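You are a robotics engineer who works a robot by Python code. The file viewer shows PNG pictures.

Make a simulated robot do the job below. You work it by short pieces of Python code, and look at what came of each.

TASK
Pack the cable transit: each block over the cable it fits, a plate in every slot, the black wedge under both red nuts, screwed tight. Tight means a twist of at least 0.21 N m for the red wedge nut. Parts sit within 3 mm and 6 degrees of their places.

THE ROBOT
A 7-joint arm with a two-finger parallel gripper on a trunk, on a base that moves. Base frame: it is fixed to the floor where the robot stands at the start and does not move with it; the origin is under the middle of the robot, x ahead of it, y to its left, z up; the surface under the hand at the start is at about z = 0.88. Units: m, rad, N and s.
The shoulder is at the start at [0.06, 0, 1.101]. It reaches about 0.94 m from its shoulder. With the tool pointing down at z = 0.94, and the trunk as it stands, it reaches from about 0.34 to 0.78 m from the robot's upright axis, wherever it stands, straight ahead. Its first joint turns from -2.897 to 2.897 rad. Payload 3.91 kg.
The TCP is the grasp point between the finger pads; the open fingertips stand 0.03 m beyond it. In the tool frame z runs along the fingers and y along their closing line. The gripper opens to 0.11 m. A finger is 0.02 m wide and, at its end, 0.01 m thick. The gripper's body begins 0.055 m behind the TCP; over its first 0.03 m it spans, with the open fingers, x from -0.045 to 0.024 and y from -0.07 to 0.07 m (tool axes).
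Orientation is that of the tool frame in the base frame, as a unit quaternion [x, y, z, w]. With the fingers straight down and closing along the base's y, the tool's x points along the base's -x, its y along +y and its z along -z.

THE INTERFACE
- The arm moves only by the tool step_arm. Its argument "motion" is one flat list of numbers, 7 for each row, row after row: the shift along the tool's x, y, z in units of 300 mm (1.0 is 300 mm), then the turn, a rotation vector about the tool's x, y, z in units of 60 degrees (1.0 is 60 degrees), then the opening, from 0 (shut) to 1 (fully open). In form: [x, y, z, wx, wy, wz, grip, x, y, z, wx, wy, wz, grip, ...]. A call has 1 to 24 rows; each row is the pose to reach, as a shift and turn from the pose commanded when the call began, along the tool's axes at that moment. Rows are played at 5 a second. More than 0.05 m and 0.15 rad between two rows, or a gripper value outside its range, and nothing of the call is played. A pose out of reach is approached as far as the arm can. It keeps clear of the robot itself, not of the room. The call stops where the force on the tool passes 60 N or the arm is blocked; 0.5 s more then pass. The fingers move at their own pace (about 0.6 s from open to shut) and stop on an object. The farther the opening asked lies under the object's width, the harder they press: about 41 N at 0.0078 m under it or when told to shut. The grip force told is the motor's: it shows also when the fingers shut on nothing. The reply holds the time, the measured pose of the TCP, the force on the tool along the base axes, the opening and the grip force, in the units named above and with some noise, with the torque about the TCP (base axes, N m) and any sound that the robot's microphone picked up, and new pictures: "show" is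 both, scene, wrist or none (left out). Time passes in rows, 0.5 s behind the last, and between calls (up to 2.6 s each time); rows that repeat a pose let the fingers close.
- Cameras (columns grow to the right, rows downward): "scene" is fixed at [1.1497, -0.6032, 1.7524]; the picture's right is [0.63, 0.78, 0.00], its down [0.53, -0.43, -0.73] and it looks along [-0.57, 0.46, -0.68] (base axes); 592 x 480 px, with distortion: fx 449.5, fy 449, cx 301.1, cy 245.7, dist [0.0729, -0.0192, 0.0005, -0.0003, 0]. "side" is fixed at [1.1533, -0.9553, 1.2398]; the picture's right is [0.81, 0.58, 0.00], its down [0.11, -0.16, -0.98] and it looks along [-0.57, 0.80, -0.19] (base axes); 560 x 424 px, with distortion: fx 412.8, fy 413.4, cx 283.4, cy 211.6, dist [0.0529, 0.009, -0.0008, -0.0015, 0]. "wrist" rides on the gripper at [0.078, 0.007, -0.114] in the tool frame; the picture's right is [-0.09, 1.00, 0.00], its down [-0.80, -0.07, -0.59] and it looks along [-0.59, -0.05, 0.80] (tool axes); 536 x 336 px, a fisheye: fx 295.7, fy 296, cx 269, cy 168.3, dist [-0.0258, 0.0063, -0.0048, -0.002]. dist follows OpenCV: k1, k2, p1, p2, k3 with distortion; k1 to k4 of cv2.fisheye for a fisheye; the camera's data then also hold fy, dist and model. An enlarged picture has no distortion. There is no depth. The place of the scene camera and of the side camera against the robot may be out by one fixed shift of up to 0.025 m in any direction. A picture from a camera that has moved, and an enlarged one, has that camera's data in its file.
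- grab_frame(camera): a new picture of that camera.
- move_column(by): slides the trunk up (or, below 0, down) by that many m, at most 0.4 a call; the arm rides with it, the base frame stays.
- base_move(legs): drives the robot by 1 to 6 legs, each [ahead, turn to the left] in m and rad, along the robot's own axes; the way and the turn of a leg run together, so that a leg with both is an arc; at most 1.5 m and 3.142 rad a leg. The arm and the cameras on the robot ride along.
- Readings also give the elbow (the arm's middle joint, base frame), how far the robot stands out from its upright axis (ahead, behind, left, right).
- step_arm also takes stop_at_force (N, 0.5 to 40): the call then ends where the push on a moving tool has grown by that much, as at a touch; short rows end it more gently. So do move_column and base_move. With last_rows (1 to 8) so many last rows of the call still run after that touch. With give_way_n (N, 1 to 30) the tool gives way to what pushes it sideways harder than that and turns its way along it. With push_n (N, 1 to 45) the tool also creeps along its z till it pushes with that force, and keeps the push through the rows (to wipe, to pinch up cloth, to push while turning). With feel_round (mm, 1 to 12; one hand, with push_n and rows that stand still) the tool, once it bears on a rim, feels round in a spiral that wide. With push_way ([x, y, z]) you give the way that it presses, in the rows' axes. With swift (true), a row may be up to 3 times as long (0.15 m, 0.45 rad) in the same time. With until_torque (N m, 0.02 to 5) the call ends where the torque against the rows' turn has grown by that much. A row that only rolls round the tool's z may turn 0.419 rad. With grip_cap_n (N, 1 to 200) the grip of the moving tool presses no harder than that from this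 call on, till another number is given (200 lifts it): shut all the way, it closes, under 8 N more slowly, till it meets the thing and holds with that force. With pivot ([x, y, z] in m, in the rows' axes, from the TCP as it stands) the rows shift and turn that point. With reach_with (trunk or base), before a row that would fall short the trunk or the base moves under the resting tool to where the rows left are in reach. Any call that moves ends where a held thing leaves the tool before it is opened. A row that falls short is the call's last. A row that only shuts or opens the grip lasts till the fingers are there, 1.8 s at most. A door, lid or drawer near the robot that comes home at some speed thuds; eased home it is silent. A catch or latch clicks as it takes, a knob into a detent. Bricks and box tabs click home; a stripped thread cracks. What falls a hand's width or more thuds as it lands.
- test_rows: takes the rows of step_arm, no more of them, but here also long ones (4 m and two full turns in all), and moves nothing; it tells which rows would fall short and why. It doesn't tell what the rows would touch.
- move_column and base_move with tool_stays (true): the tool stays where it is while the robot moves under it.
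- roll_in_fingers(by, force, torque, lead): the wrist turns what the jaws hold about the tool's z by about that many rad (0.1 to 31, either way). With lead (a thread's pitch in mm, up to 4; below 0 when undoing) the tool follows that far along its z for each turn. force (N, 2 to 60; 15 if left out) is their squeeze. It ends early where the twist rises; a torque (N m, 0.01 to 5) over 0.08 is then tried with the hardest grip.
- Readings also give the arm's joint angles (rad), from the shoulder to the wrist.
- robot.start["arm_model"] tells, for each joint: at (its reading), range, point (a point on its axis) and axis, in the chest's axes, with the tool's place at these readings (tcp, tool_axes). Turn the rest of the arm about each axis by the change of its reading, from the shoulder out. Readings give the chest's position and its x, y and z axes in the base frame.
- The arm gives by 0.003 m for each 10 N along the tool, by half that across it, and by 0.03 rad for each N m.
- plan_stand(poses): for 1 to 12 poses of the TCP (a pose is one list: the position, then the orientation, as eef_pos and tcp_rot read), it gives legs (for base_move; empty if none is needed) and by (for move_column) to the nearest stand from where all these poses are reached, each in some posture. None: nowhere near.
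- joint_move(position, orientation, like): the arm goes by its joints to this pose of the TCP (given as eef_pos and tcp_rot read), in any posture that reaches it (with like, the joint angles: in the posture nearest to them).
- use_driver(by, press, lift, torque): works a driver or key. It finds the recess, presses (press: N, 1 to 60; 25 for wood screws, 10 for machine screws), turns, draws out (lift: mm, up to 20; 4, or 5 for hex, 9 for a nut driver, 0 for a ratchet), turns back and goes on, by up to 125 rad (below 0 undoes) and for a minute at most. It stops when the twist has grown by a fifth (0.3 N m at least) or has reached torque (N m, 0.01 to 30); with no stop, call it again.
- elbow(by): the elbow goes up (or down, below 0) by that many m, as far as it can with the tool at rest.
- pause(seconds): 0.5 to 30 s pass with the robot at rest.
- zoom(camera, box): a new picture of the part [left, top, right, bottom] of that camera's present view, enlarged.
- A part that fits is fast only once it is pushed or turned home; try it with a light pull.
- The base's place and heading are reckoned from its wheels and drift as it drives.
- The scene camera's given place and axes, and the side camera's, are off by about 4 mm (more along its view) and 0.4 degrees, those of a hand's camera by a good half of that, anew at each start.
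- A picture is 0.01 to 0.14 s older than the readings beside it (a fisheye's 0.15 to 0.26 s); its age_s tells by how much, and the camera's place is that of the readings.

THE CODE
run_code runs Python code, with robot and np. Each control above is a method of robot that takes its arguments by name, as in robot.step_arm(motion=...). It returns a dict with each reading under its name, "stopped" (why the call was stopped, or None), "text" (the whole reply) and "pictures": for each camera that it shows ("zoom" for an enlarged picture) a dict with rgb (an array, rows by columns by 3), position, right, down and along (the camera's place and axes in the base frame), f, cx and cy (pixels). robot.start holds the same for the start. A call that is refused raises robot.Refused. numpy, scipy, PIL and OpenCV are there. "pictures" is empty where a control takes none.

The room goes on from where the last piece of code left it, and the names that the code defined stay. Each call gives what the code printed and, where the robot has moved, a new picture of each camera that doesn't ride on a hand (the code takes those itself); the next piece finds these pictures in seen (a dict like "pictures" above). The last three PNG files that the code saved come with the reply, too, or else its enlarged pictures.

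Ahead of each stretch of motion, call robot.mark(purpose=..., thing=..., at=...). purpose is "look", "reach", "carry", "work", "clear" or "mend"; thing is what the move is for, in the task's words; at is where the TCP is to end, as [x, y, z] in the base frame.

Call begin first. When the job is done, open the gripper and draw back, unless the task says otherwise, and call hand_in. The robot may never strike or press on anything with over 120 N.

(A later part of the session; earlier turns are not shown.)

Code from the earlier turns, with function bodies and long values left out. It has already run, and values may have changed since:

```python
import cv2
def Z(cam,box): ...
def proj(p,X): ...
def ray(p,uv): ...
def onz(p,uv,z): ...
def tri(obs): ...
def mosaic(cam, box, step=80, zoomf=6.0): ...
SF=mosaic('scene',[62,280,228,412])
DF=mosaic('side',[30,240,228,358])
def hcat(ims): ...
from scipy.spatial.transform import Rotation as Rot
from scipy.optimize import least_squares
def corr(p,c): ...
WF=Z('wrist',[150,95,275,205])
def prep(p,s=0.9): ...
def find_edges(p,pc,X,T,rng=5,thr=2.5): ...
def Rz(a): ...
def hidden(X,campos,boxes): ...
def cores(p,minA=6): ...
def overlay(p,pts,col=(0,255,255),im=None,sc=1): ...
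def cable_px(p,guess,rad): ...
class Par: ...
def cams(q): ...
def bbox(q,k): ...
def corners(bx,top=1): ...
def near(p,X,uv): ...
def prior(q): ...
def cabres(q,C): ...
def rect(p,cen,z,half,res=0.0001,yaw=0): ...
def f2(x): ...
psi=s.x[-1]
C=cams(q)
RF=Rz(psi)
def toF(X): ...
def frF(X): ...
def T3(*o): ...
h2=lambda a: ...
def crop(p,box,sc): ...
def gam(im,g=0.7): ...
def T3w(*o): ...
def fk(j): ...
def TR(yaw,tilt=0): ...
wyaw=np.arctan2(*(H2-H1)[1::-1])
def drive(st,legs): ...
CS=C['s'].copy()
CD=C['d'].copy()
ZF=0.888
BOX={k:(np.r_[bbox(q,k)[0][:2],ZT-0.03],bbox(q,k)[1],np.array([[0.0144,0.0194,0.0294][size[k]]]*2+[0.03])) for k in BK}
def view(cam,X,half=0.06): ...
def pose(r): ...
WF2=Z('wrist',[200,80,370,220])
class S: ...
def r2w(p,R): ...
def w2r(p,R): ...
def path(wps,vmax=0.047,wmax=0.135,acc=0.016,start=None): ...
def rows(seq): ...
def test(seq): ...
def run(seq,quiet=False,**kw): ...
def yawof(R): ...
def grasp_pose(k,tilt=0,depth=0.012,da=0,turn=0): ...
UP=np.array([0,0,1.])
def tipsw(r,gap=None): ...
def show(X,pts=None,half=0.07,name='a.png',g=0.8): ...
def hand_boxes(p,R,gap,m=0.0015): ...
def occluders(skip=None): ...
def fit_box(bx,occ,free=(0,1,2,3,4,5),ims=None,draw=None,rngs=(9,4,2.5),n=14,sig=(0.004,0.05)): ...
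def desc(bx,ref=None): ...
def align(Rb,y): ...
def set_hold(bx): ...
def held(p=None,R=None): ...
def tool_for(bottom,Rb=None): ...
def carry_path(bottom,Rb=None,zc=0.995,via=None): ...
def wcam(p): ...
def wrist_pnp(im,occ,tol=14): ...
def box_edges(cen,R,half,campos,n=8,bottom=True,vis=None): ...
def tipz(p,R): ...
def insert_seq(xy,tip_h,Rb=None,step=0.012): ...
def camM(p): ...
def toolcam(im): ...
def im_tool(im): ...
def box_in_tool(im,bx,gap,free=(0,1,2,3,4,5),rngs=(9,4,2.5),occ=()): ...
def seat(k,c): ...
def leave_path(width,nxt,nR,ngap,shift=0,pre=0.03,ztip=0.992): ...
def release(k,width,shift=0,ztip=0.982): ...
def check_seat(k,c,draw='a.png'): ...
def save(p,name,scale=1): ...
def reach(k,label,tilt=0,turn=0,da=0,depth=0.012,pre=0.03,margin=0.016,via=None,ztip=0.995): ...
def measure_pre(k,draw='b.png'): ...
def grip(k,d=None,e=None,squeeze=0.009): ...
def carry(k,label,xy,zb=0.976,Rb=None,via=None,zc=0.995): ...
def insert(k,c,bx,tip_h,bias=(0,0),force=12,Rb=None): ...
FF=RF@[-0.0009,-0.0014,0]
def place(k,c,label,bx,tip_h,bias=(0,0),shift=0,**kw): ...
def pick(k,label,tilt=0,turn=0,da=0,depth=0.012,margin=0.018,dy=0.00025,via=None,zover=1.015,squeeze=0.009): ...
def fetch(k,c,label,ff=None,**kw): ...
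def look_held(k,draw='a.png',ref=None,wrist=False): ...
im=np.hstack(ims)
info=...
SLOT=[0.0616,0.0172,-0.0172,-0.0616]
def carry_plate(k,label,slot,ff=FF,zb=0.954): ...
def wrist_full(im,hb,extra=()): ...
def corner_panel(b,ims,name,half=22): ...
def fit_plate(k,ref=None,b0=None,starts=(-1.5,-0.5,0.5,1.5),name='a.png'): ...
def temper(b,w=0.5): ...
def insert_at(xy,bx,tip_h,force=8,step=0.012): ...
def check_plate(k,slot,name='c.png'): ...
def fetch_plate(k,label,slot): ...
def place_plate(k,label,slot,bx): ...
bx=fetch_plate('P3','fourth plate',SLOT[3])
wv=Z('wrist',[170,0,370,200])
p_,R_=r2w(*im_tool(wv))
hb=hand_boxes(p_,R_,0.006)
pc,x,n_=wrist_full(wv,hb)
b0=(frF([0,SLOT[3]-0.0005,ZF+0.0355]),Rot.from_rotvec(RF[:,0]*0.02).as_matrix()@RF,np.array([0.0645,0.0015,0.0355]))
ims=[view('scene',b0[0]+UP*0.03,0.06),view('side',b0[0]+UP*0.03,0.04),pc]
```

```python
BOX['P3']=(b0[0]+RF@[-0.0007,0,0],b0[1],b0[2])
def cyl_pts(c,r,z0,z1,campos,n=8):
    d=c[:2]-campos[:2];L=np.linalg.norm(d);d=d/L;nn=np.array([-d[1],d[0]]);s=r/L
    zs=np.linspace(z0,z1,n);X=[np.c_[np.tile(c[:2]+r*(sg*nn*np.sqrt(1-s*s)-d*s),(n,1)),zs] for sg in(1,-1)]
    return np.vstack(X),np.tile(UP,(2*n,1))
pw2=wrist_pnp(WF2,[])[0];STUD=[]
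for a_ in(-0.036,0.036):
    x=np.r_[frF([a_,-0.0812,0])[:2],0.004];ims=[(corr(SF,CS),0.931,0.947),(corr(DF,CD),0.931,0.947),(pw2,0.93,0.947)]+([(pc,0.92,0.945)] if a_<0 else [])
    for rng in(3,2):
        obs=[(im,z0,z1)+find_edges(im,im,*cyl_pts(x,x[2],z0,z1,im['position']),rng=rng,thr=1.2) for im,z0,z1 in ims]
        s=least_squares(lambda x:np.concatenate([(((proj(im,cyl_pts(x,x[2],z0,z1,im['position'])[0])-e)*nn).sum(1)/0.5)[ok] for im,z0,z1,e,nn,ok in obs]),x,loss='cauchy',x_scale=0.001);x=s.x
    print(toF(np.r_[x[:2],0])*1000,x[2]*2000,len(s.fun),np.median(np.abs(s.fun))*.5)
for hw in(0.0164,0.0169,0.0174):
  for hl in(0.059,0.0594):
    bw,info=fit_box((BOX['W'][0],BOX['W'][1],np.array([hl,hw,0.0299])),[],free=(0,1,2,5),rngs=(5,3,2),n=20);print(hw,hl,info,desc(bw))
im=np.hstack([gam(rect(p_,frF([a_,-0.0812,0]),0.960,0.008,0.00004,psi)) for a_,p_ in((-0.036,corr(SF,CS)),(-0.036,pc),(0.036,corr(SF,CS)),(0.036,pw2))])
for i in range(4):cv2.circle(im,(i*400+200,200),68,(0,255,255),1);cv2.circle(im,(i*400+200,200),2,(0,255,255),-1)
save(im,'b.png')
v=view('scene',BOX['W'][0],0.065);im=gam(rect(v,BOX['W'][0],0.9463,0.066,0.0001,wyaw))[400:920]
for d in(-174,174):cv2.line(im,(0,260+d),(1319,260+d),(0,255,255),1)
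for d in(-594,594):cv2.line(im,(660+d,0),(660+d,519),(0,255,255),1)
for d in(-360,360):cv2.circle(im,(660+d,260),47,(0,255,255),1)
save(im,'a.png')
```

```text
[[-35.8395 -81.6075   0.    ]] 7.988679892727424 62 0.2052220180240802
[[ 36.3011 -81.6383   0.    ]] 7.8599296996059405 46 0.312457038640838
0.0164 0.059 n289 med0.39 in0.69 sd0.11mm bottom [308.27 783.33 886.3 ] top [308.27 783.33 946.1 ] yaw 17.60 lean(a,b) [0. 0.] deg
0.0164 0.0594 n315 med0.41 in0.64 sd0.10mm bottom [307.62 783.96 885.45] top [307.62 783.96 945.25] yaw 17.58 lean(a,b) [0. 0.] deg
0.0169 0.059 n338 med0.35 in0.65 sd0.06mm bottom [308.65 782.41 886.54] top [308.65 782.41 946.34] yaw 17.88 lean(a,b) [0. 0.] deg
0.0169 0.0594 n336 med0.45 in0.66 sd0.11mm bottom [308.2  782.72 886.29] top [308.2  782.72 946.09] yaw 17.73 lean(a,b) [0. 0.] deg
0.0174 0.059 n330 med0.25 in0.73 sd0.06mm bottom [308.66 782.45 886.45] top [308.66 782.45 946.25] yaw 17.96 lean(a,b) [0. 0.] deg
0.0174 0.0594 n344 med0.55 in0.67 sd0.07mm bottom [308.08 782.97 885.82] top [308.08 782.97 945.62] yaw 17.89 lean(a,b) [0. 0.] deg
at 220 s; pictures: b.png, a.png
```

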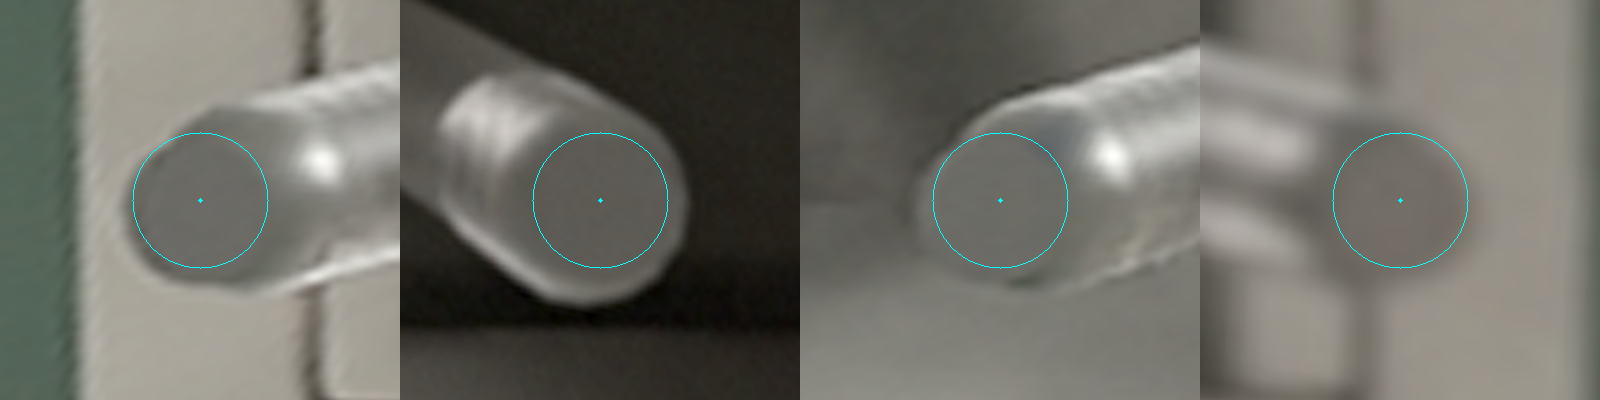

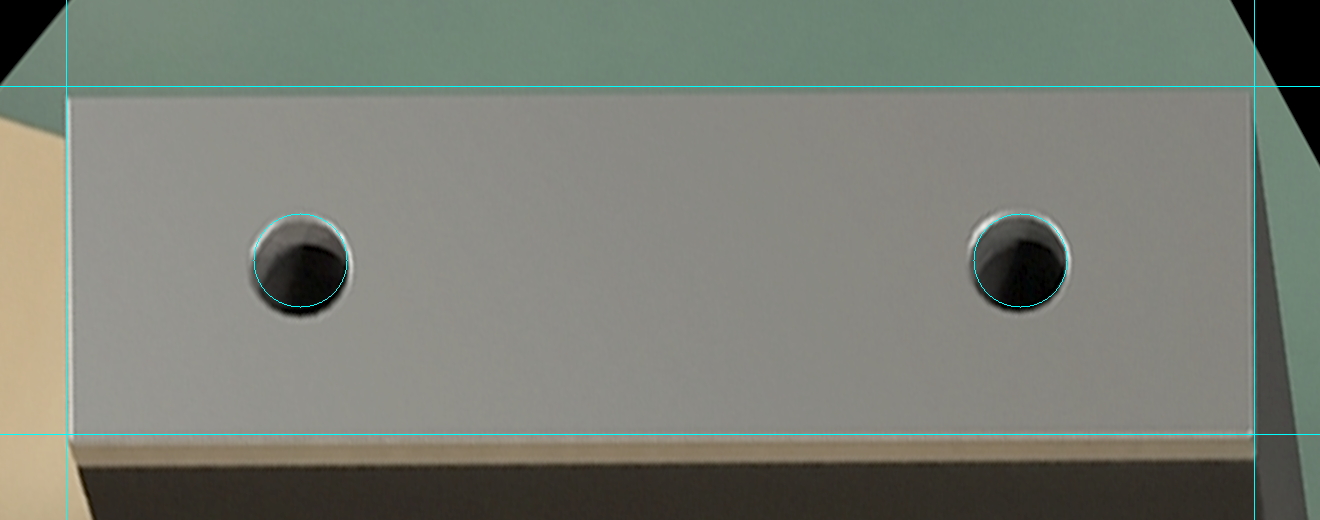

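```python
BOX['W']=(frF([0.3086,0.7825,0.9163]),Rz(psi+np.radians(17.9)),np.array([0.0592,0.0173,0.0299]))
WT=frF([0.0001,-0.0817,0])
r=pick('W','black wedge',tilt=np.radians(37),depth=0.0105,dy=-0.0002,zover=1.0,squeeze=0.012);assert r and not r['stopped'] and r['finger_force']>20 and abs(r['finger_gap']-0.0348)<0.0025
show(BOX['W'][0]+UP*0.02,None,half=0.06,name='b.png')
seq=carry_path(np.r_[(WT+FF+RF@[0,-0.0007,0])[:2],0.974],zc=0.992);test(seq);print(np.array([toF(held(p,R)[0]-UP*0.03)[0] for p,R,g in seq]))
```

```text
25 rows
t 226.1 err mm [ 0.7 -0.4  2. ] mrad [ 4.5  2.5 -0.2] F [ 0.3 -1.2  0.3] gap 0.0347 41.1 elbow z 1.192 j [-0.84, 1.257, -0.808, 0.815, 0.85, 0.656, -0.08]
25 every row is in reach
[[ 0.3087  0.7823  0.9017]
 [ 0.3087  0.7823  0.9326]
 [ 0.3078  0.7799  0.9776]
 [ 0.2963  0.7478  1.003 ]
 [ 0.2811  0.7049  1.0028]
 [ 0.2658  0.662   1.0022]
 [ 0.2505  0.6191  1.0016]
 [ 0.2352  0.5762  1.001 ]
 [ 0.2198  0.5333  1.0004]
 [ 0.2045  0.4904  0.9999]
 [ 0.1892  0.4475  0.9993]
 [ 0.1739  0.4046  0.9987]
 [ 0.1586  0.3617  0.9981]
 [ 0.1433  0.3188  0.9975]
 [ 0.1279  0.2759  0.9969]
 [ 0.1126  0.233   0.9963]
 [ 0.0972  0.1901  0.9957]
 [ 0.0819  0.1472  0.9951]
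 [ 0.0665  0.1043  0.9945]
 [ 0.0512  0.0614  0.9939]
 [ 0.0358  0.0185  0.9933]
 [ 0.0205 -0.0244  0.9927]
 [ 0.0079 -0.0595  0.9922]
 [ 0.0002 -0.081   0.9857]
 [-0.0008 -0.0838  0.9739]]
at 226 s; pictures: scene, side, b.png
```

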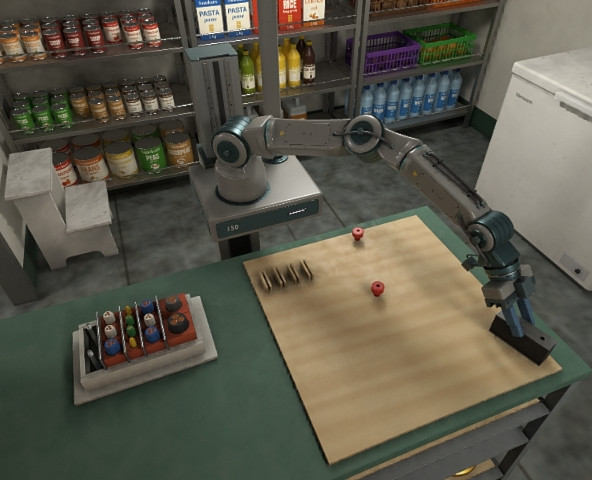

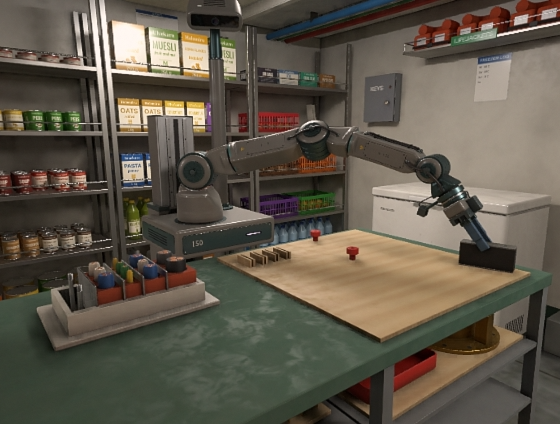

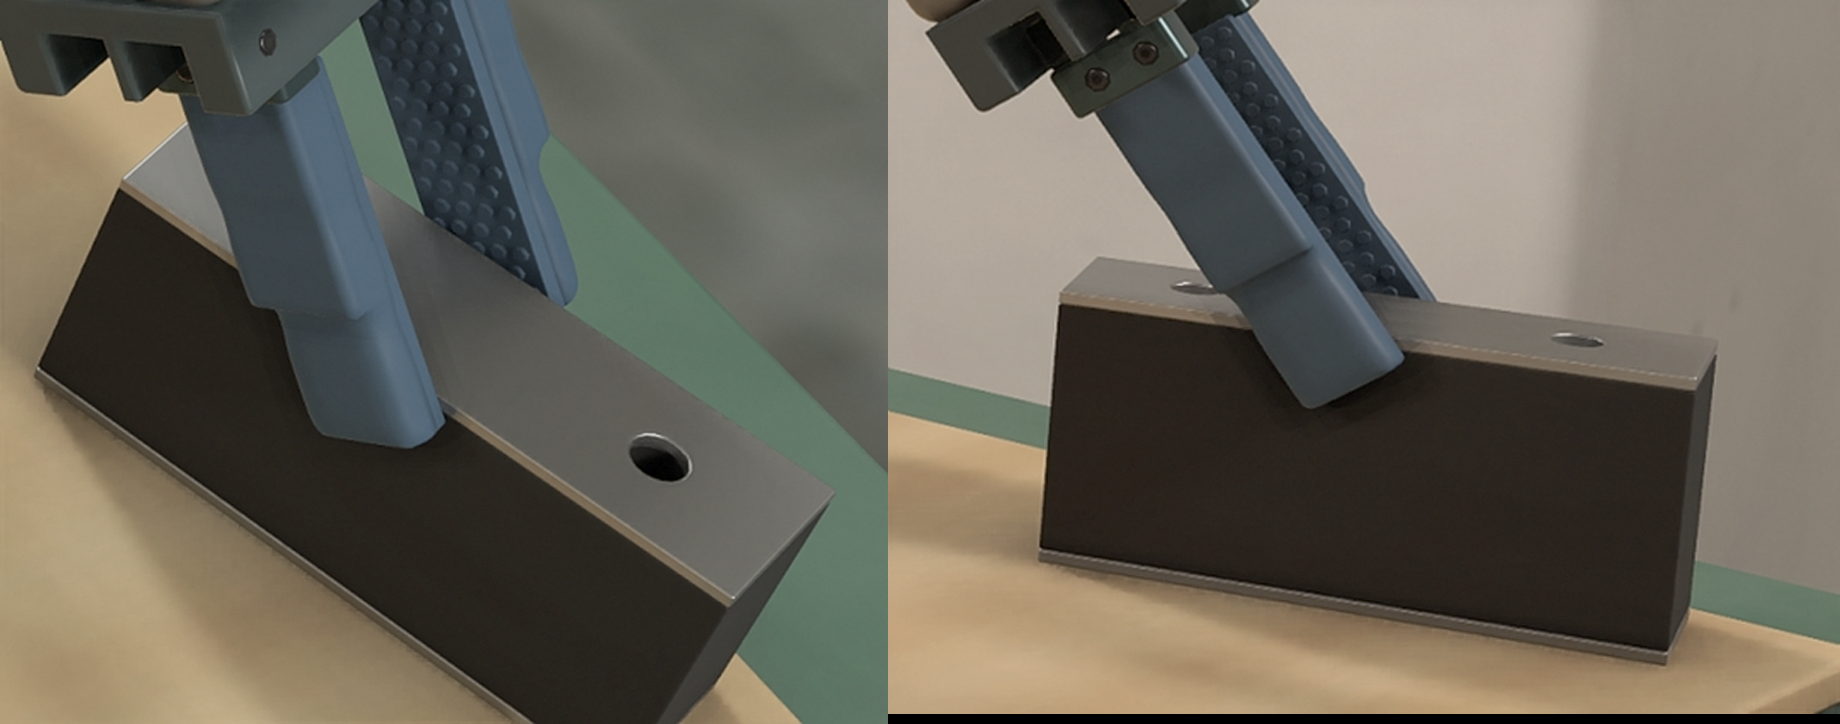

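```python
a_,b_=tool_for(np.r_[(WT+FF+RF@[0,-0.0007,0])[:2],0.973]);z0=held()[0][2]-0.03
seq=path([(S.p+UP*(0.998-z0),S.R,S.g,0.05),(a_+UP*0.022,b_,S.g,0.06),(a_,b_,S.g,0)],vmax=0.049);print(len(seq))
robot.mark(purpose='carry',thing='black wedge',at=list(a_-UP*0.055))
r=run(seq)
p_,R_=r2w(*pose(S.r));hb=hand_boxes(p_,R_,0.0348);b0=held()
ims=[view('scene',b0[0],0.075),view('side',b0[0],0.05)]
for da,dz in((0,0),(0,-1.5),(-1.5,-1.5),(1.5,0)):
    bx,info=fit_box((b0[0]+RF@[da,0,dz]/1000,b0[1],b0[2]),occluders('W')+hb,ims=ims,n=20,rngs=(7,4,2.5),draw='a.png');print(info,desc(bx,WT))
```

```text
24
t 231.4 err mm [ 0.4  1.3 -0.4] mrad [ 0.4  3.6 -4.5] F [ 0.4 -0.3 -5.1] gap 0.0347 41.1 elbow z 1.3852 j [0.538, 0.651, -0.675, 1.7, 1.26, 0.995, -1.843]
n131 med0.30 in0.78 sd0.12mm bottom [-2.91 -0.33 84.81] top [ -2.77  -0.88 144.6 ] yaw -0.12 lean(a,b) [ 0.13 -0.52] deg
n267 med0.29 in0.79 sd0.05mm bottom [ 0.52  0.21 83.2 ] top [  0.76   0.59 143.  ] yaw -0.03 lean(a,b) [0.23 0.36] deg
n164 med0.37 in0.70 sd0.06mm bottom [-2.95 -0.89 82.34] top [ -2.64  -0.44 142.14] yaw -0.01 lean(a,b) [0.3  0.44] deg
n117 med0.32 in0.73 sd0.06mm bottom [-0.04 -0.73 85.61] top [ -0.03  -1.39 145.41] yaw -0.15 lean(a,b) [ 0.01 -0.64] deg
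at 231 s; pictures: scene, side, a.png
```

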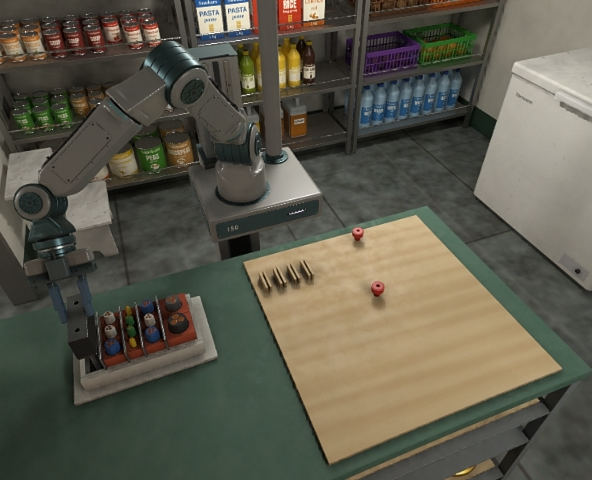

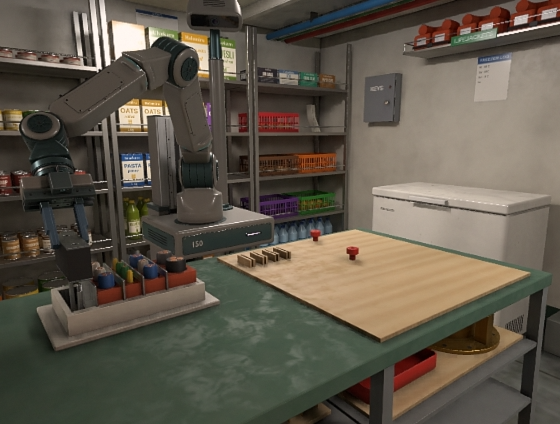

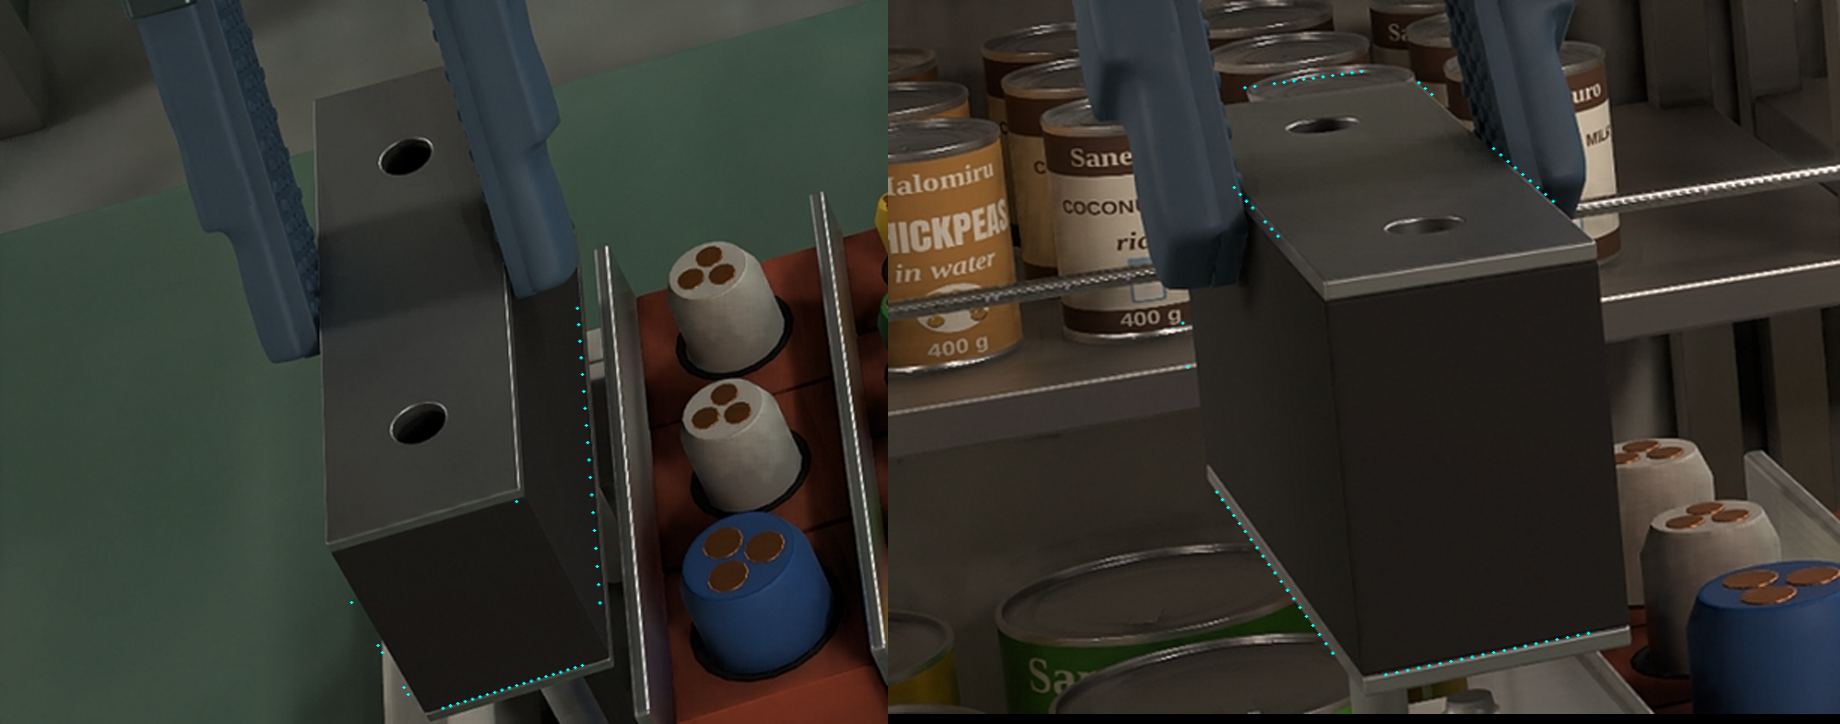

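```python
bx,info=fit_box((b0[0]+RF@[0,0,-1.5]/1000,b0[1],b0[2]),occluders('W')+hb,ims=ims,n=20,rngs=(7,4,2.5));bx,info=fit_box(bx,occluders('W')+hb,ims=ims,n=20,rngs=(2.5,2),draw='a.png');print(info,desc(bx,WT))
u=lambda p,s:(np.array(p)+.5)/s-.5
for a,b in(((405,156),(433,125)),((418,423),(537,225))):
    X,res=tri([(ims[0],u(a,1.5)),(ims[1],u(b,1.7))]);print((X-WT-UP*ZF)@RF*1000,np.array(res)*1000)
wv=Z('wrist',[170,0,370,200]);pc,x,n_=wrist_full(wv,hb,[bx]);print(n_)
save(overlay(dict(rgb=gam(wv['rgb'])),proj(pc,box_edges(*bx,pc['position'],n=12)[0]),sc=1.7),'b.png')
```

```text
n262 med0.26 in0.83 sd0.05mm bottom [ 0.57  0.21 83.22] top [  0.84   0.59 143.02] yaw -0.01 lean(a,b) [0.25 0.37] deg
[-35.3686   0.2225 143.0773] [0.0082 0.0082]
[ 36.8231   0.371  142.8572] [0.104 0.104]
(np.int64(8), np.int64(14))
at 231 s; pictures: a.png, b.png
```

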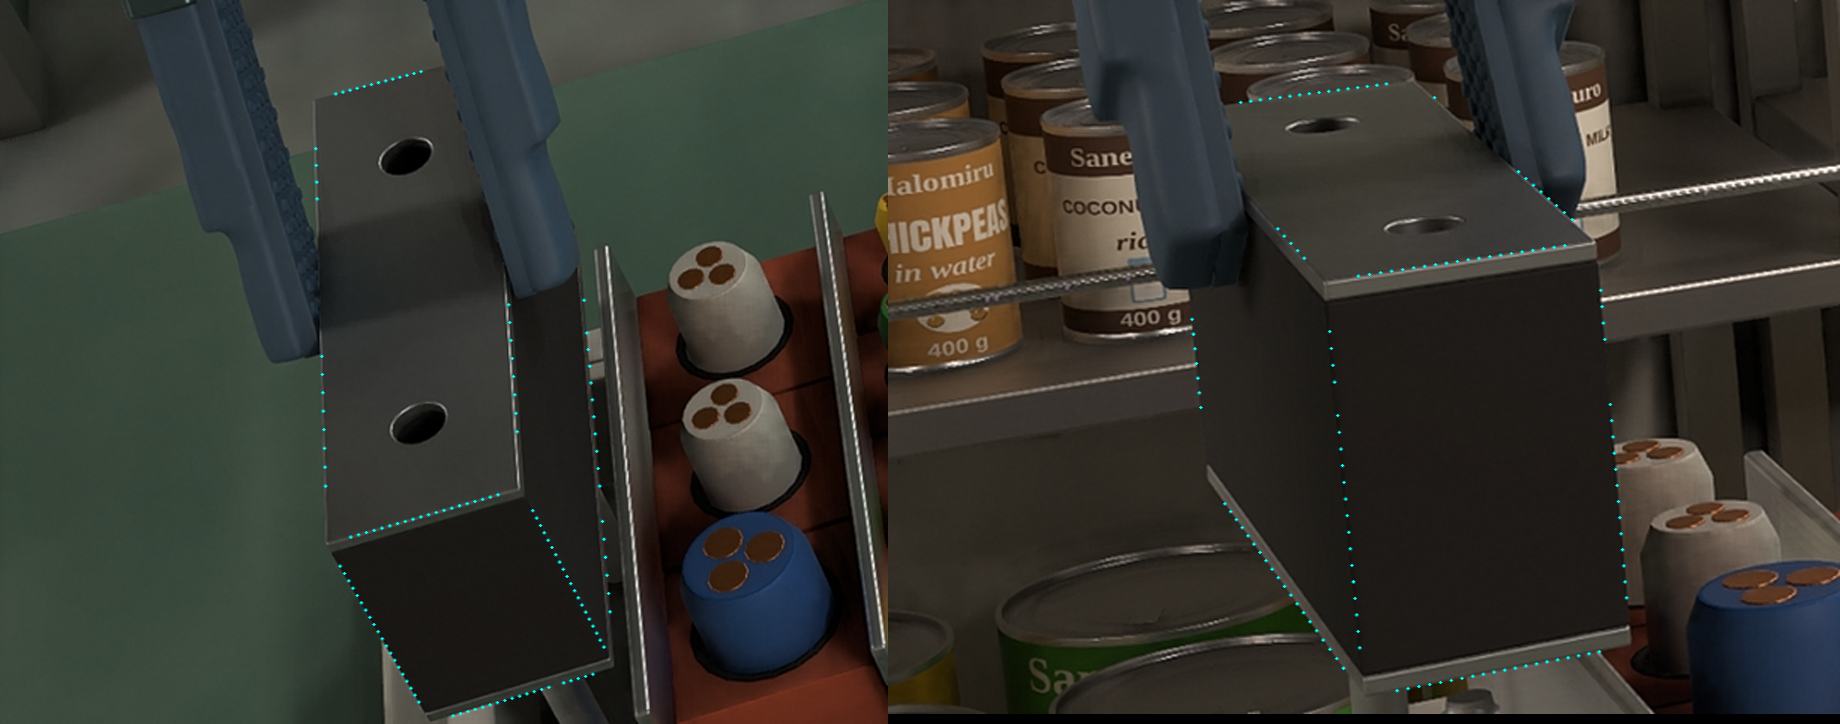

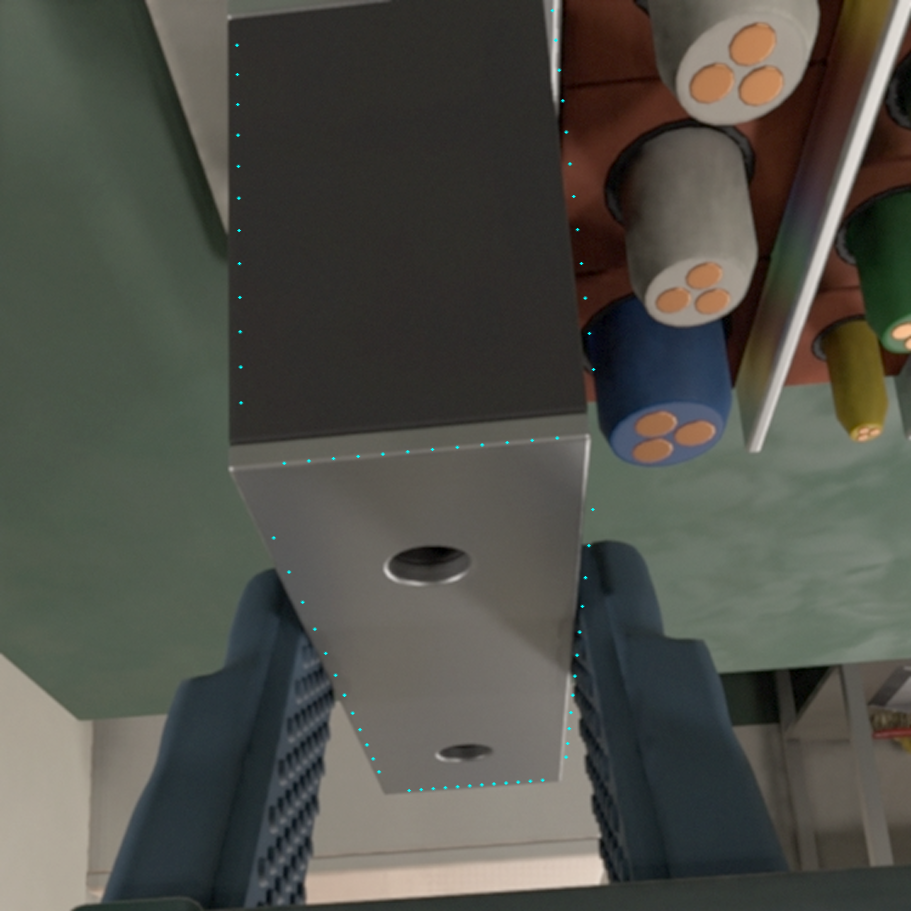

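```python
set_hold((bx[0]-RF[:,1]*0.0002,bx[1],bx[2]))
def at(h,db,da=-0.15): return tool_for(np.r_[(WT+RF@[da/1000,db/1000,0])[:2],ZF+h/1000])+(S.g,)
hend=50-(tipz(*at(50,0)[:2])-ZF-0.0745)*1000;print(hend)
seq=[at(80,-0.7),at(73,-0.7),at(66,-0.7),at(56,0),at(44,0.1),at((44+hend)/2,0.1),at(hend,0.1)]
r=run(seq,stop_at_force=10);print(r['text'])
show(WT+UP*0.95,None,half=0.06)
```

```text
29.498910086957206
STOPPED time: 233.4
eef_pos: [0.412, -0.5835, 1.0238]
tcp_rot: [0.146, 0.936, -0.046, 0.318]
contact_force: [0.7, 0.4, -2.2]
moment: [0.0, -0.04, -0.01]
finger_gap: 0.0347
finger_force: 40.8
joint angles: [0.553, 0.695, -0.665, 1.719, 1.328, 0.991, -1.913]
elbow: [0.3222, -0.2508, 1.3747]
joints allow a turn about the tool's z of: [4.887, -1.047]
trunk travel left (down, up): [-0.547, 0.063]
robot x, y, heading: [0.1075, -0.0158, -0.302]
stands out: [0.485, 0.256, 0.258, 0.507]
chest position: [0.1093, -0.0172, 1.1016]
chest axes: [[0.9543, -0.2988, -0.0002], [0.2988, 0.9543, 0.0002], [0.0001, -0.0002, 1.0]]
stopped in row 5: the force on the tool changed by as much as was asked; the commanded pose now lies on the row's line, as far along as the tool got
time: 233.4
eef_pos: [0.412, -0.5835, 1.0238]
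tcp_rot: [0.146, 0.936, -0.046, 0.318]
contact_force: [0.7, 0.4, -2.2]
moment: [0.0, -0.04, -0.01]
finger_gap: 0.0347
finger_force: 40.8
joint angles: [0.553, 0.695, -0.665, 1.719, 1.328, 0.991, -1.913]
elbow: [0.3222, -0.2508, 1.3747]
joints allow a turn about the tool's z of: [4.887, -1.047]
trunk travel left (down, up): [-0.547, 0.063]
robot x, y, heading: [0.1075, -0.0158, -0.302]
stands out: [0.485, 0.256, 0.258, 0.507]
chest position: [0.1093, -0.0172, 1.1016]
chest axes: [[0.9543, -0.2988, -0.0002], [0.2988, 0.9543, 0.0002], [0.0001, -0.0002, 1.0]]
stopped in row 5: the force on the tool changed by as much as was asked; the commanded pose now lies on the row's line, as far along as the tool got
at 233 s; pictures: scene, side, a.png
```

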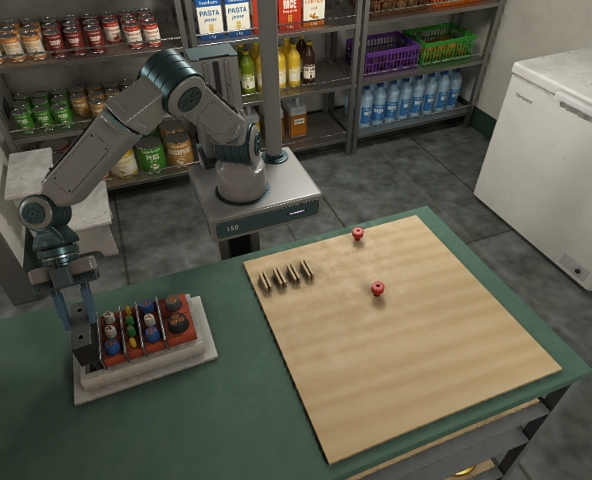

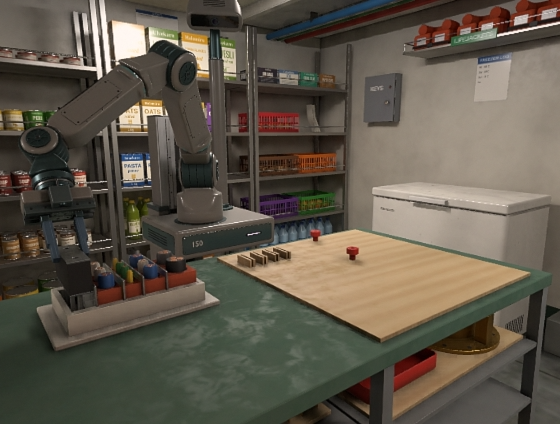

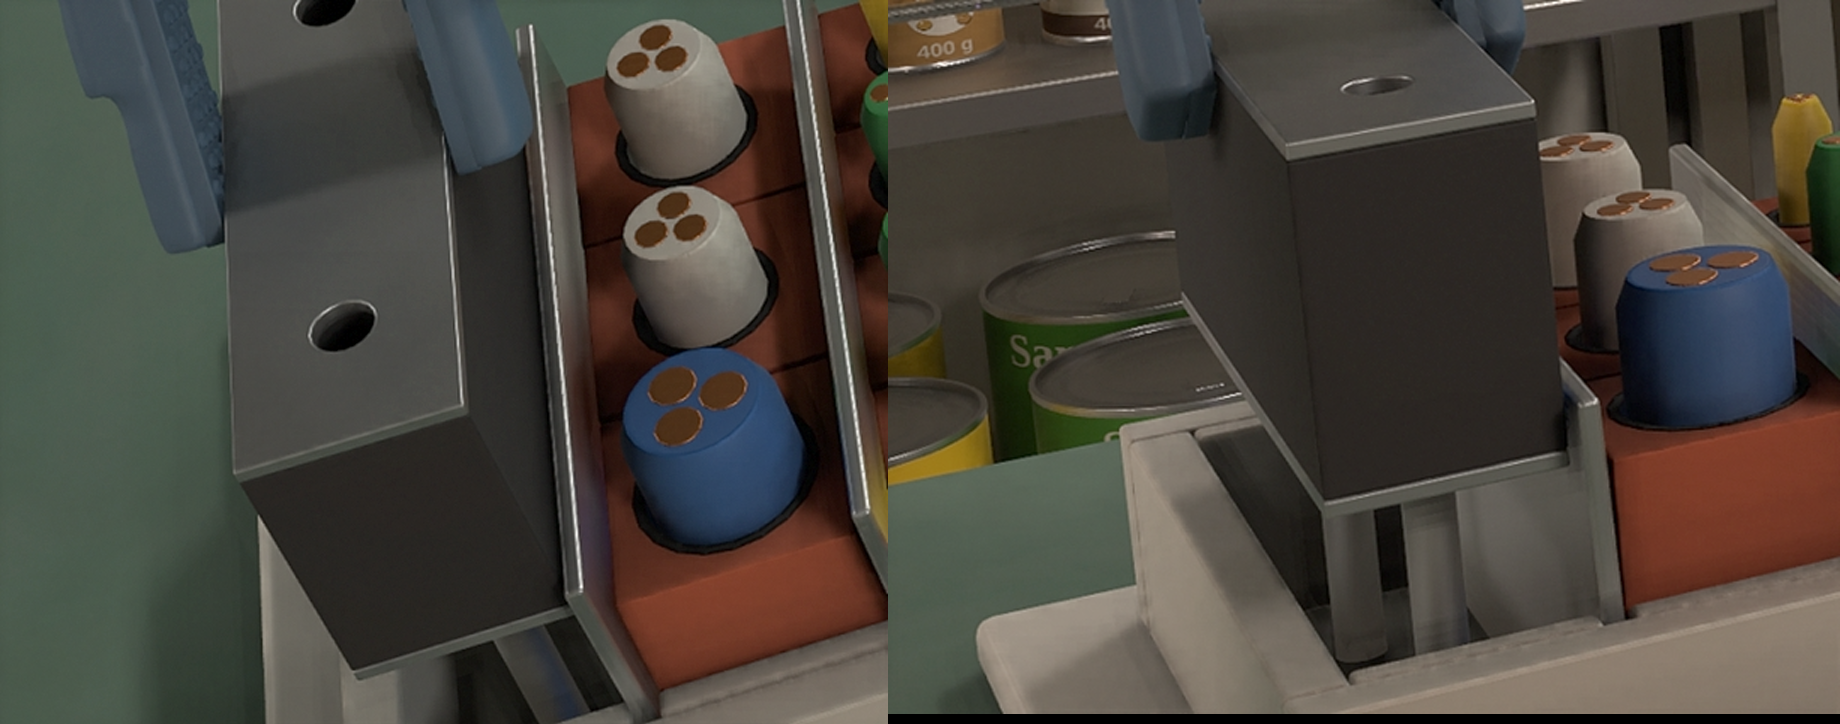

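```python
pr,Rr=pose(S.r);wv=Z('wrist',[170,0,370,200]);pr2,_=im_tool(wv);zz=(pr[2]+pr2[2])/2
h_=50+(zz-at(50,0)[0][2])*1000;print('h',h_)
S.p,S.R,_=at(h_,np.interp(h_,[44,56,66],[0.1,0,-0.7]));S.g=seq[0][2]
print((pr-S.p)@RF*1000,(pr2-S.p)@RF*1000,Rot.from_matrix(Rr@S.R.T).as_rotvec()@RF*1000)
b0=held();p_,R_=r2w(pr,Rr);hb=hand_boxes(p_,R_,0.0348);ims=[view('scene',b0[0],0.075),view('side',b0[0],0.05)]
for da,dz in((0,0),(0,-1),(0,1),(1,0),(-1,0)):
    b,info=fit_box((b0[0]+RF@[da,0,dz]/1000,b0[1],b0[2]),occluders('W')+hb,ims=ims,n=20,rngs=(4,2.5,2),draw='a.png');print(info,desc(b,WT))
bp=BOX['P3'];corner_panel(bp,[view('scene',bp[0]+UP*0.03,0.06),view('side',bp[0]+UP*0.03,0.04)],'b.png')
```

```text
h 59.3906055449271
[-0.8316 -0.6408 -0.5241] [-0.0789  0.4022  0.5241] [ 0.3399 -3.8413 -5.3396]
n249 med0.31 in0.74 sd0.04mm bottom [-0.63 -0.81 59.53] top [ -0.3   -0.94 119.33] yaw 0.01 lean(a,b) [ 0.32 -0.13] deg
n251 med0.33 in0.73 sd0.04mm bottom [-0.63 -0.81 59.53] top [ -0.3   -0.95 119.33] yaw 0.02 lean(a,b) [ 0.32 -0.14] deg
n250 med0.28 in0.74 sd0.04mm bottom [-0.64 -0.81 59.54] top [ -0.3   -0.91 119.34] yaw 0.00 lean(a,b) [ 0.32 -0.09] deg
n248 med0.27 in0.74 sd0.04mm bottom [-0.64 -0.82 59.54] top [ -0.3   -0.91 119.34] yaw 0.00 lean(a,b) [ 0.32 -0.09] deg
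n249 med0.31 in0.74 sd0.04mm bottom [-0.63 -0.81 59.53] top [ -0.3   -0.93 119.33] yaw 0.01 lean(a,b) [ 0.32 -0.12] deg
at 233 s; pictures: a.png, b.png
```

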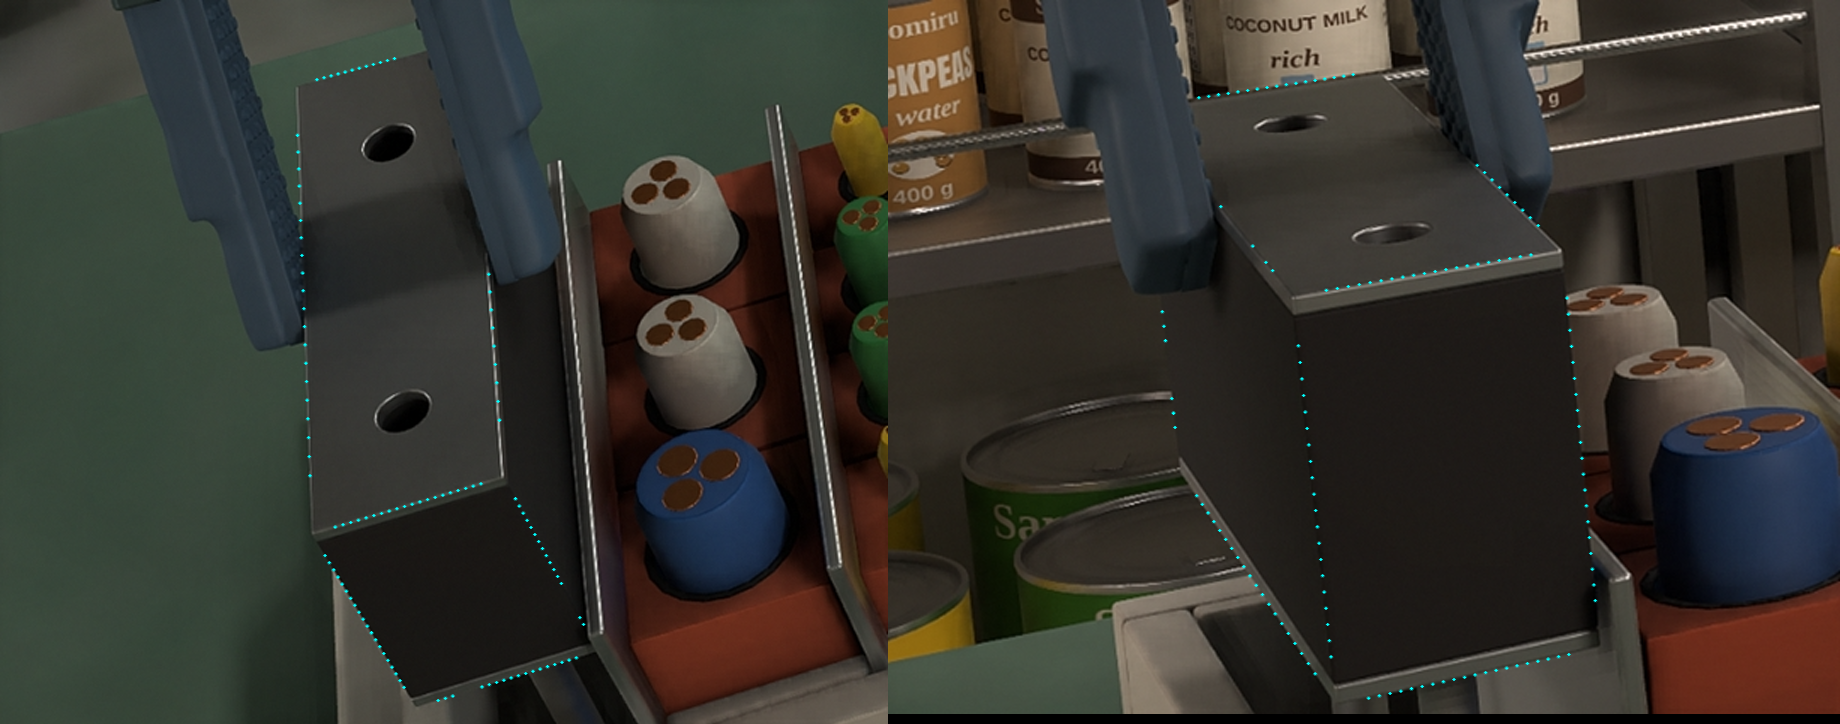

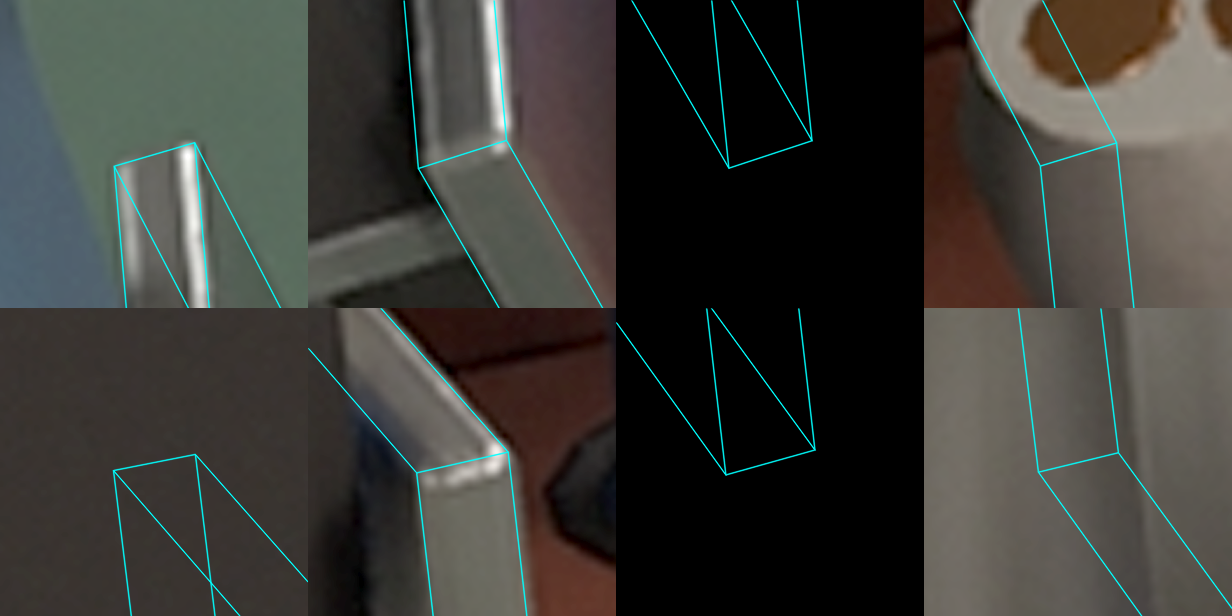

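```python
set_hold((b[0]-RF[:,1]*0.0001,b[1],b[2]))
hend=50-(tipz(*at(50,0)[:2])-ZF-0.0745)*1000;print(hend)
seq=[at(61,0.1,0.05),at(54,0.1,0.05),at(44,0.1,0),at((44+hend)/2,0.1,0),at(hend,0.1,0)]
robot.mark(purpose='carry',thing='black wedge',at=list(seq[-1][0]))
r=run(seq,stop_at_force=10);print(r['moment'])
show(WT+UP*0.95,None,half=0.06)
```

```text
29.689425514182354
t 235.3 err mm [ 0.5  0.6 -1.6] mrad [ 3.3  3.8 -2.7] F [-0.1  0.6 -3.8] gap 0.0347 41.1 elbow z 1.363 j [0.572, 0.735, -0.63, 1.738, 1.379, 0.958, -1.979]
[0.06, 0.06, 0.02]
at 235 s; pictures: scene, side, a.png
```

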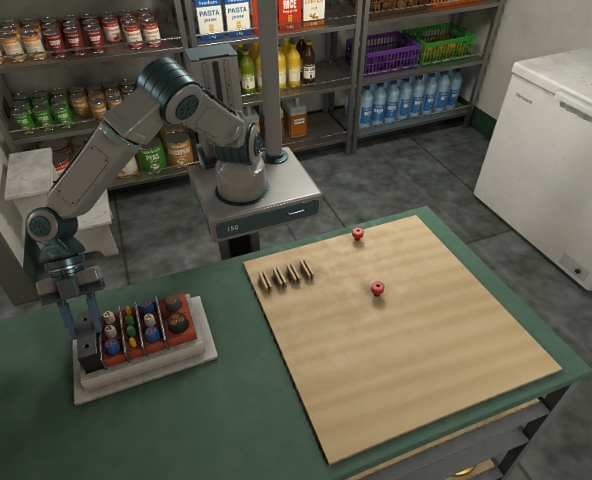

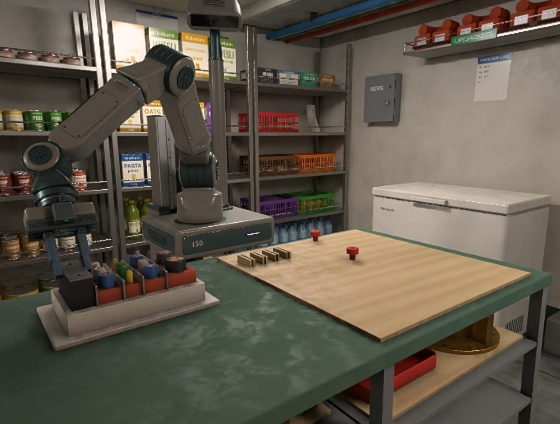

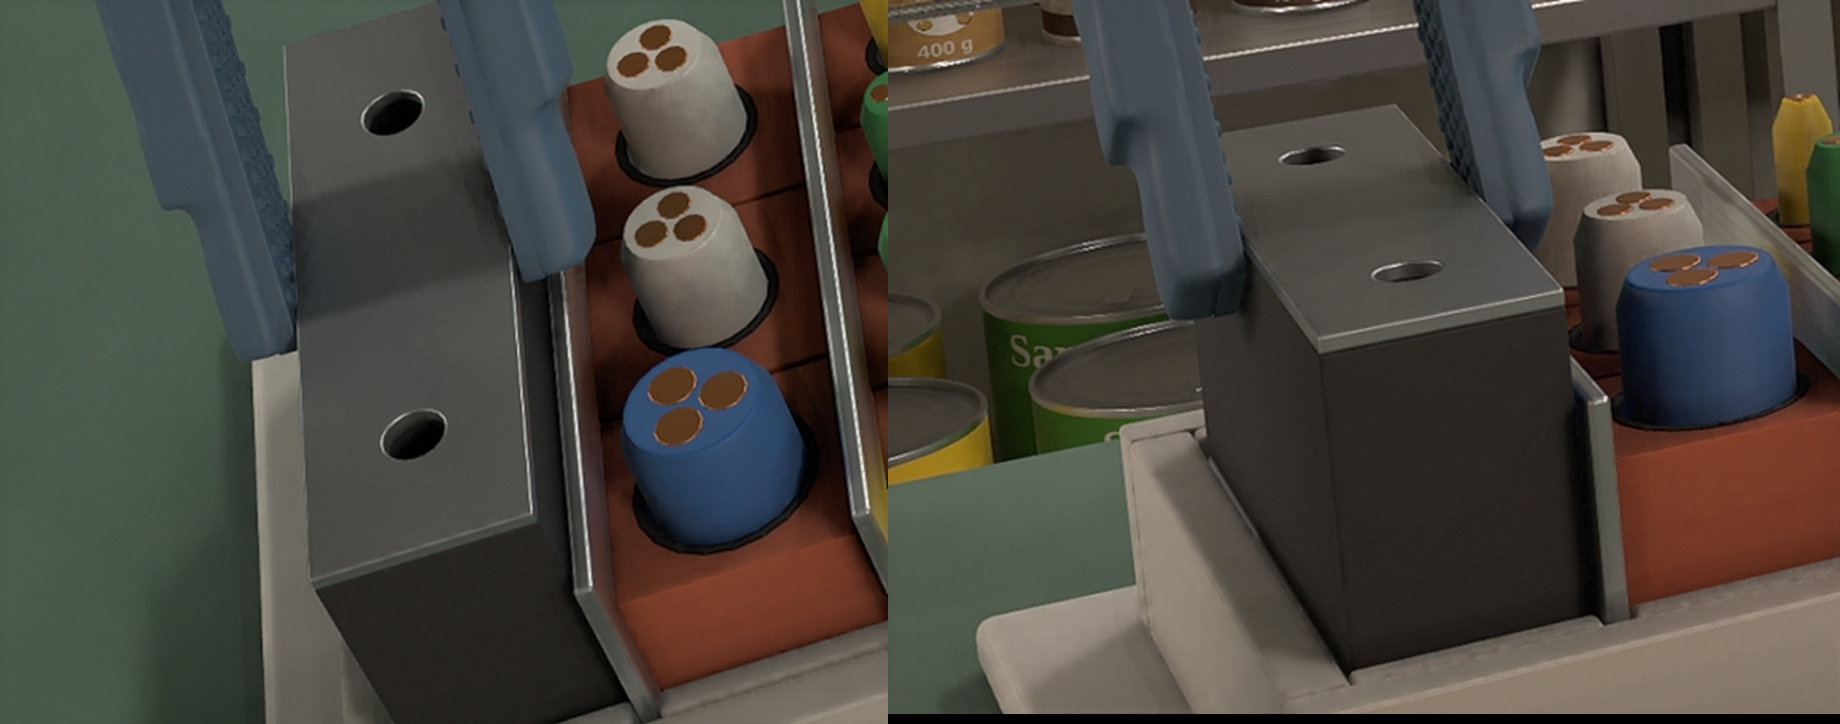

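```python
r=release('black wedge',0.0347,ztip=0.984);print(r['text'])
b0=(WT+UP*(ZF+0.0298),RF,BOX['W'][2]);p_,R_=r2w(*pose(r));ims=[view('scene',b0[0]+UP*0.02,0.07),view('side',b0[0]+UP*0.02,0.05)]
b,info=fit_box(b0,occluders('W')+hand_boxes(p_,R_,0.038),ims=ims,n=20,rngs=(4,2.5,2),draw='a.png',sig=(0.002,0.005));print(info,desc(b,WT));BOX['W']=b
```

```text
t 236.6 err mm [-1.7 -0.8 -0.4] mrad [-2.   1.  -4.6] F [ 0.4  0.2 -0.8] gap 0.0385 0.0 elbow z 1.3724 j [0.565, 0.698, -0.642, 1.731, 1.344, 0.97, -1.939]
time: 236.6
eef_pos: [0.4117, -0.5824, 1.0155]
tcp_rot: [0.145, 0.936, -0.048, 0.318]
contact_force: [0.5, 0.1, -0.8]
moment: [0.01, 0.06, -0.02]
finger_gap: 0.0385
finger_force: 0.0
joint angles: [0.565, 0.698, -0.642, 1.731, 1.344, 0.97, -1.939]
elbow: [0.3223, -0.2531, 1.3724]
joints allow a turn about the tool's z of: [4.887, -1.047]
trunk travel left (down, up): [-0.547, 0.063]
robot x, y, heading: [0.1075, -0.0158, -0.302]
stands out: [0.485, 0.256, 0.258, 0.505]
chest position: [0.1093, -0.0172, 1.1017]
chest axes: [[0.9544, -0.2987, -0.0001], [0.2987, 0.9544, 0.0002], [0.0001, -0.0002, 1.0]]
n128 med0.30 in0.55 sd0.08mm bottom [ 0.33  0.53 -0.64] top [ 0.25  0.42 59.16] yaw -0.04 lean(a,b) [-0.07 -0.11] deg
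at 237 s; pictures: scene, side, a.png
```

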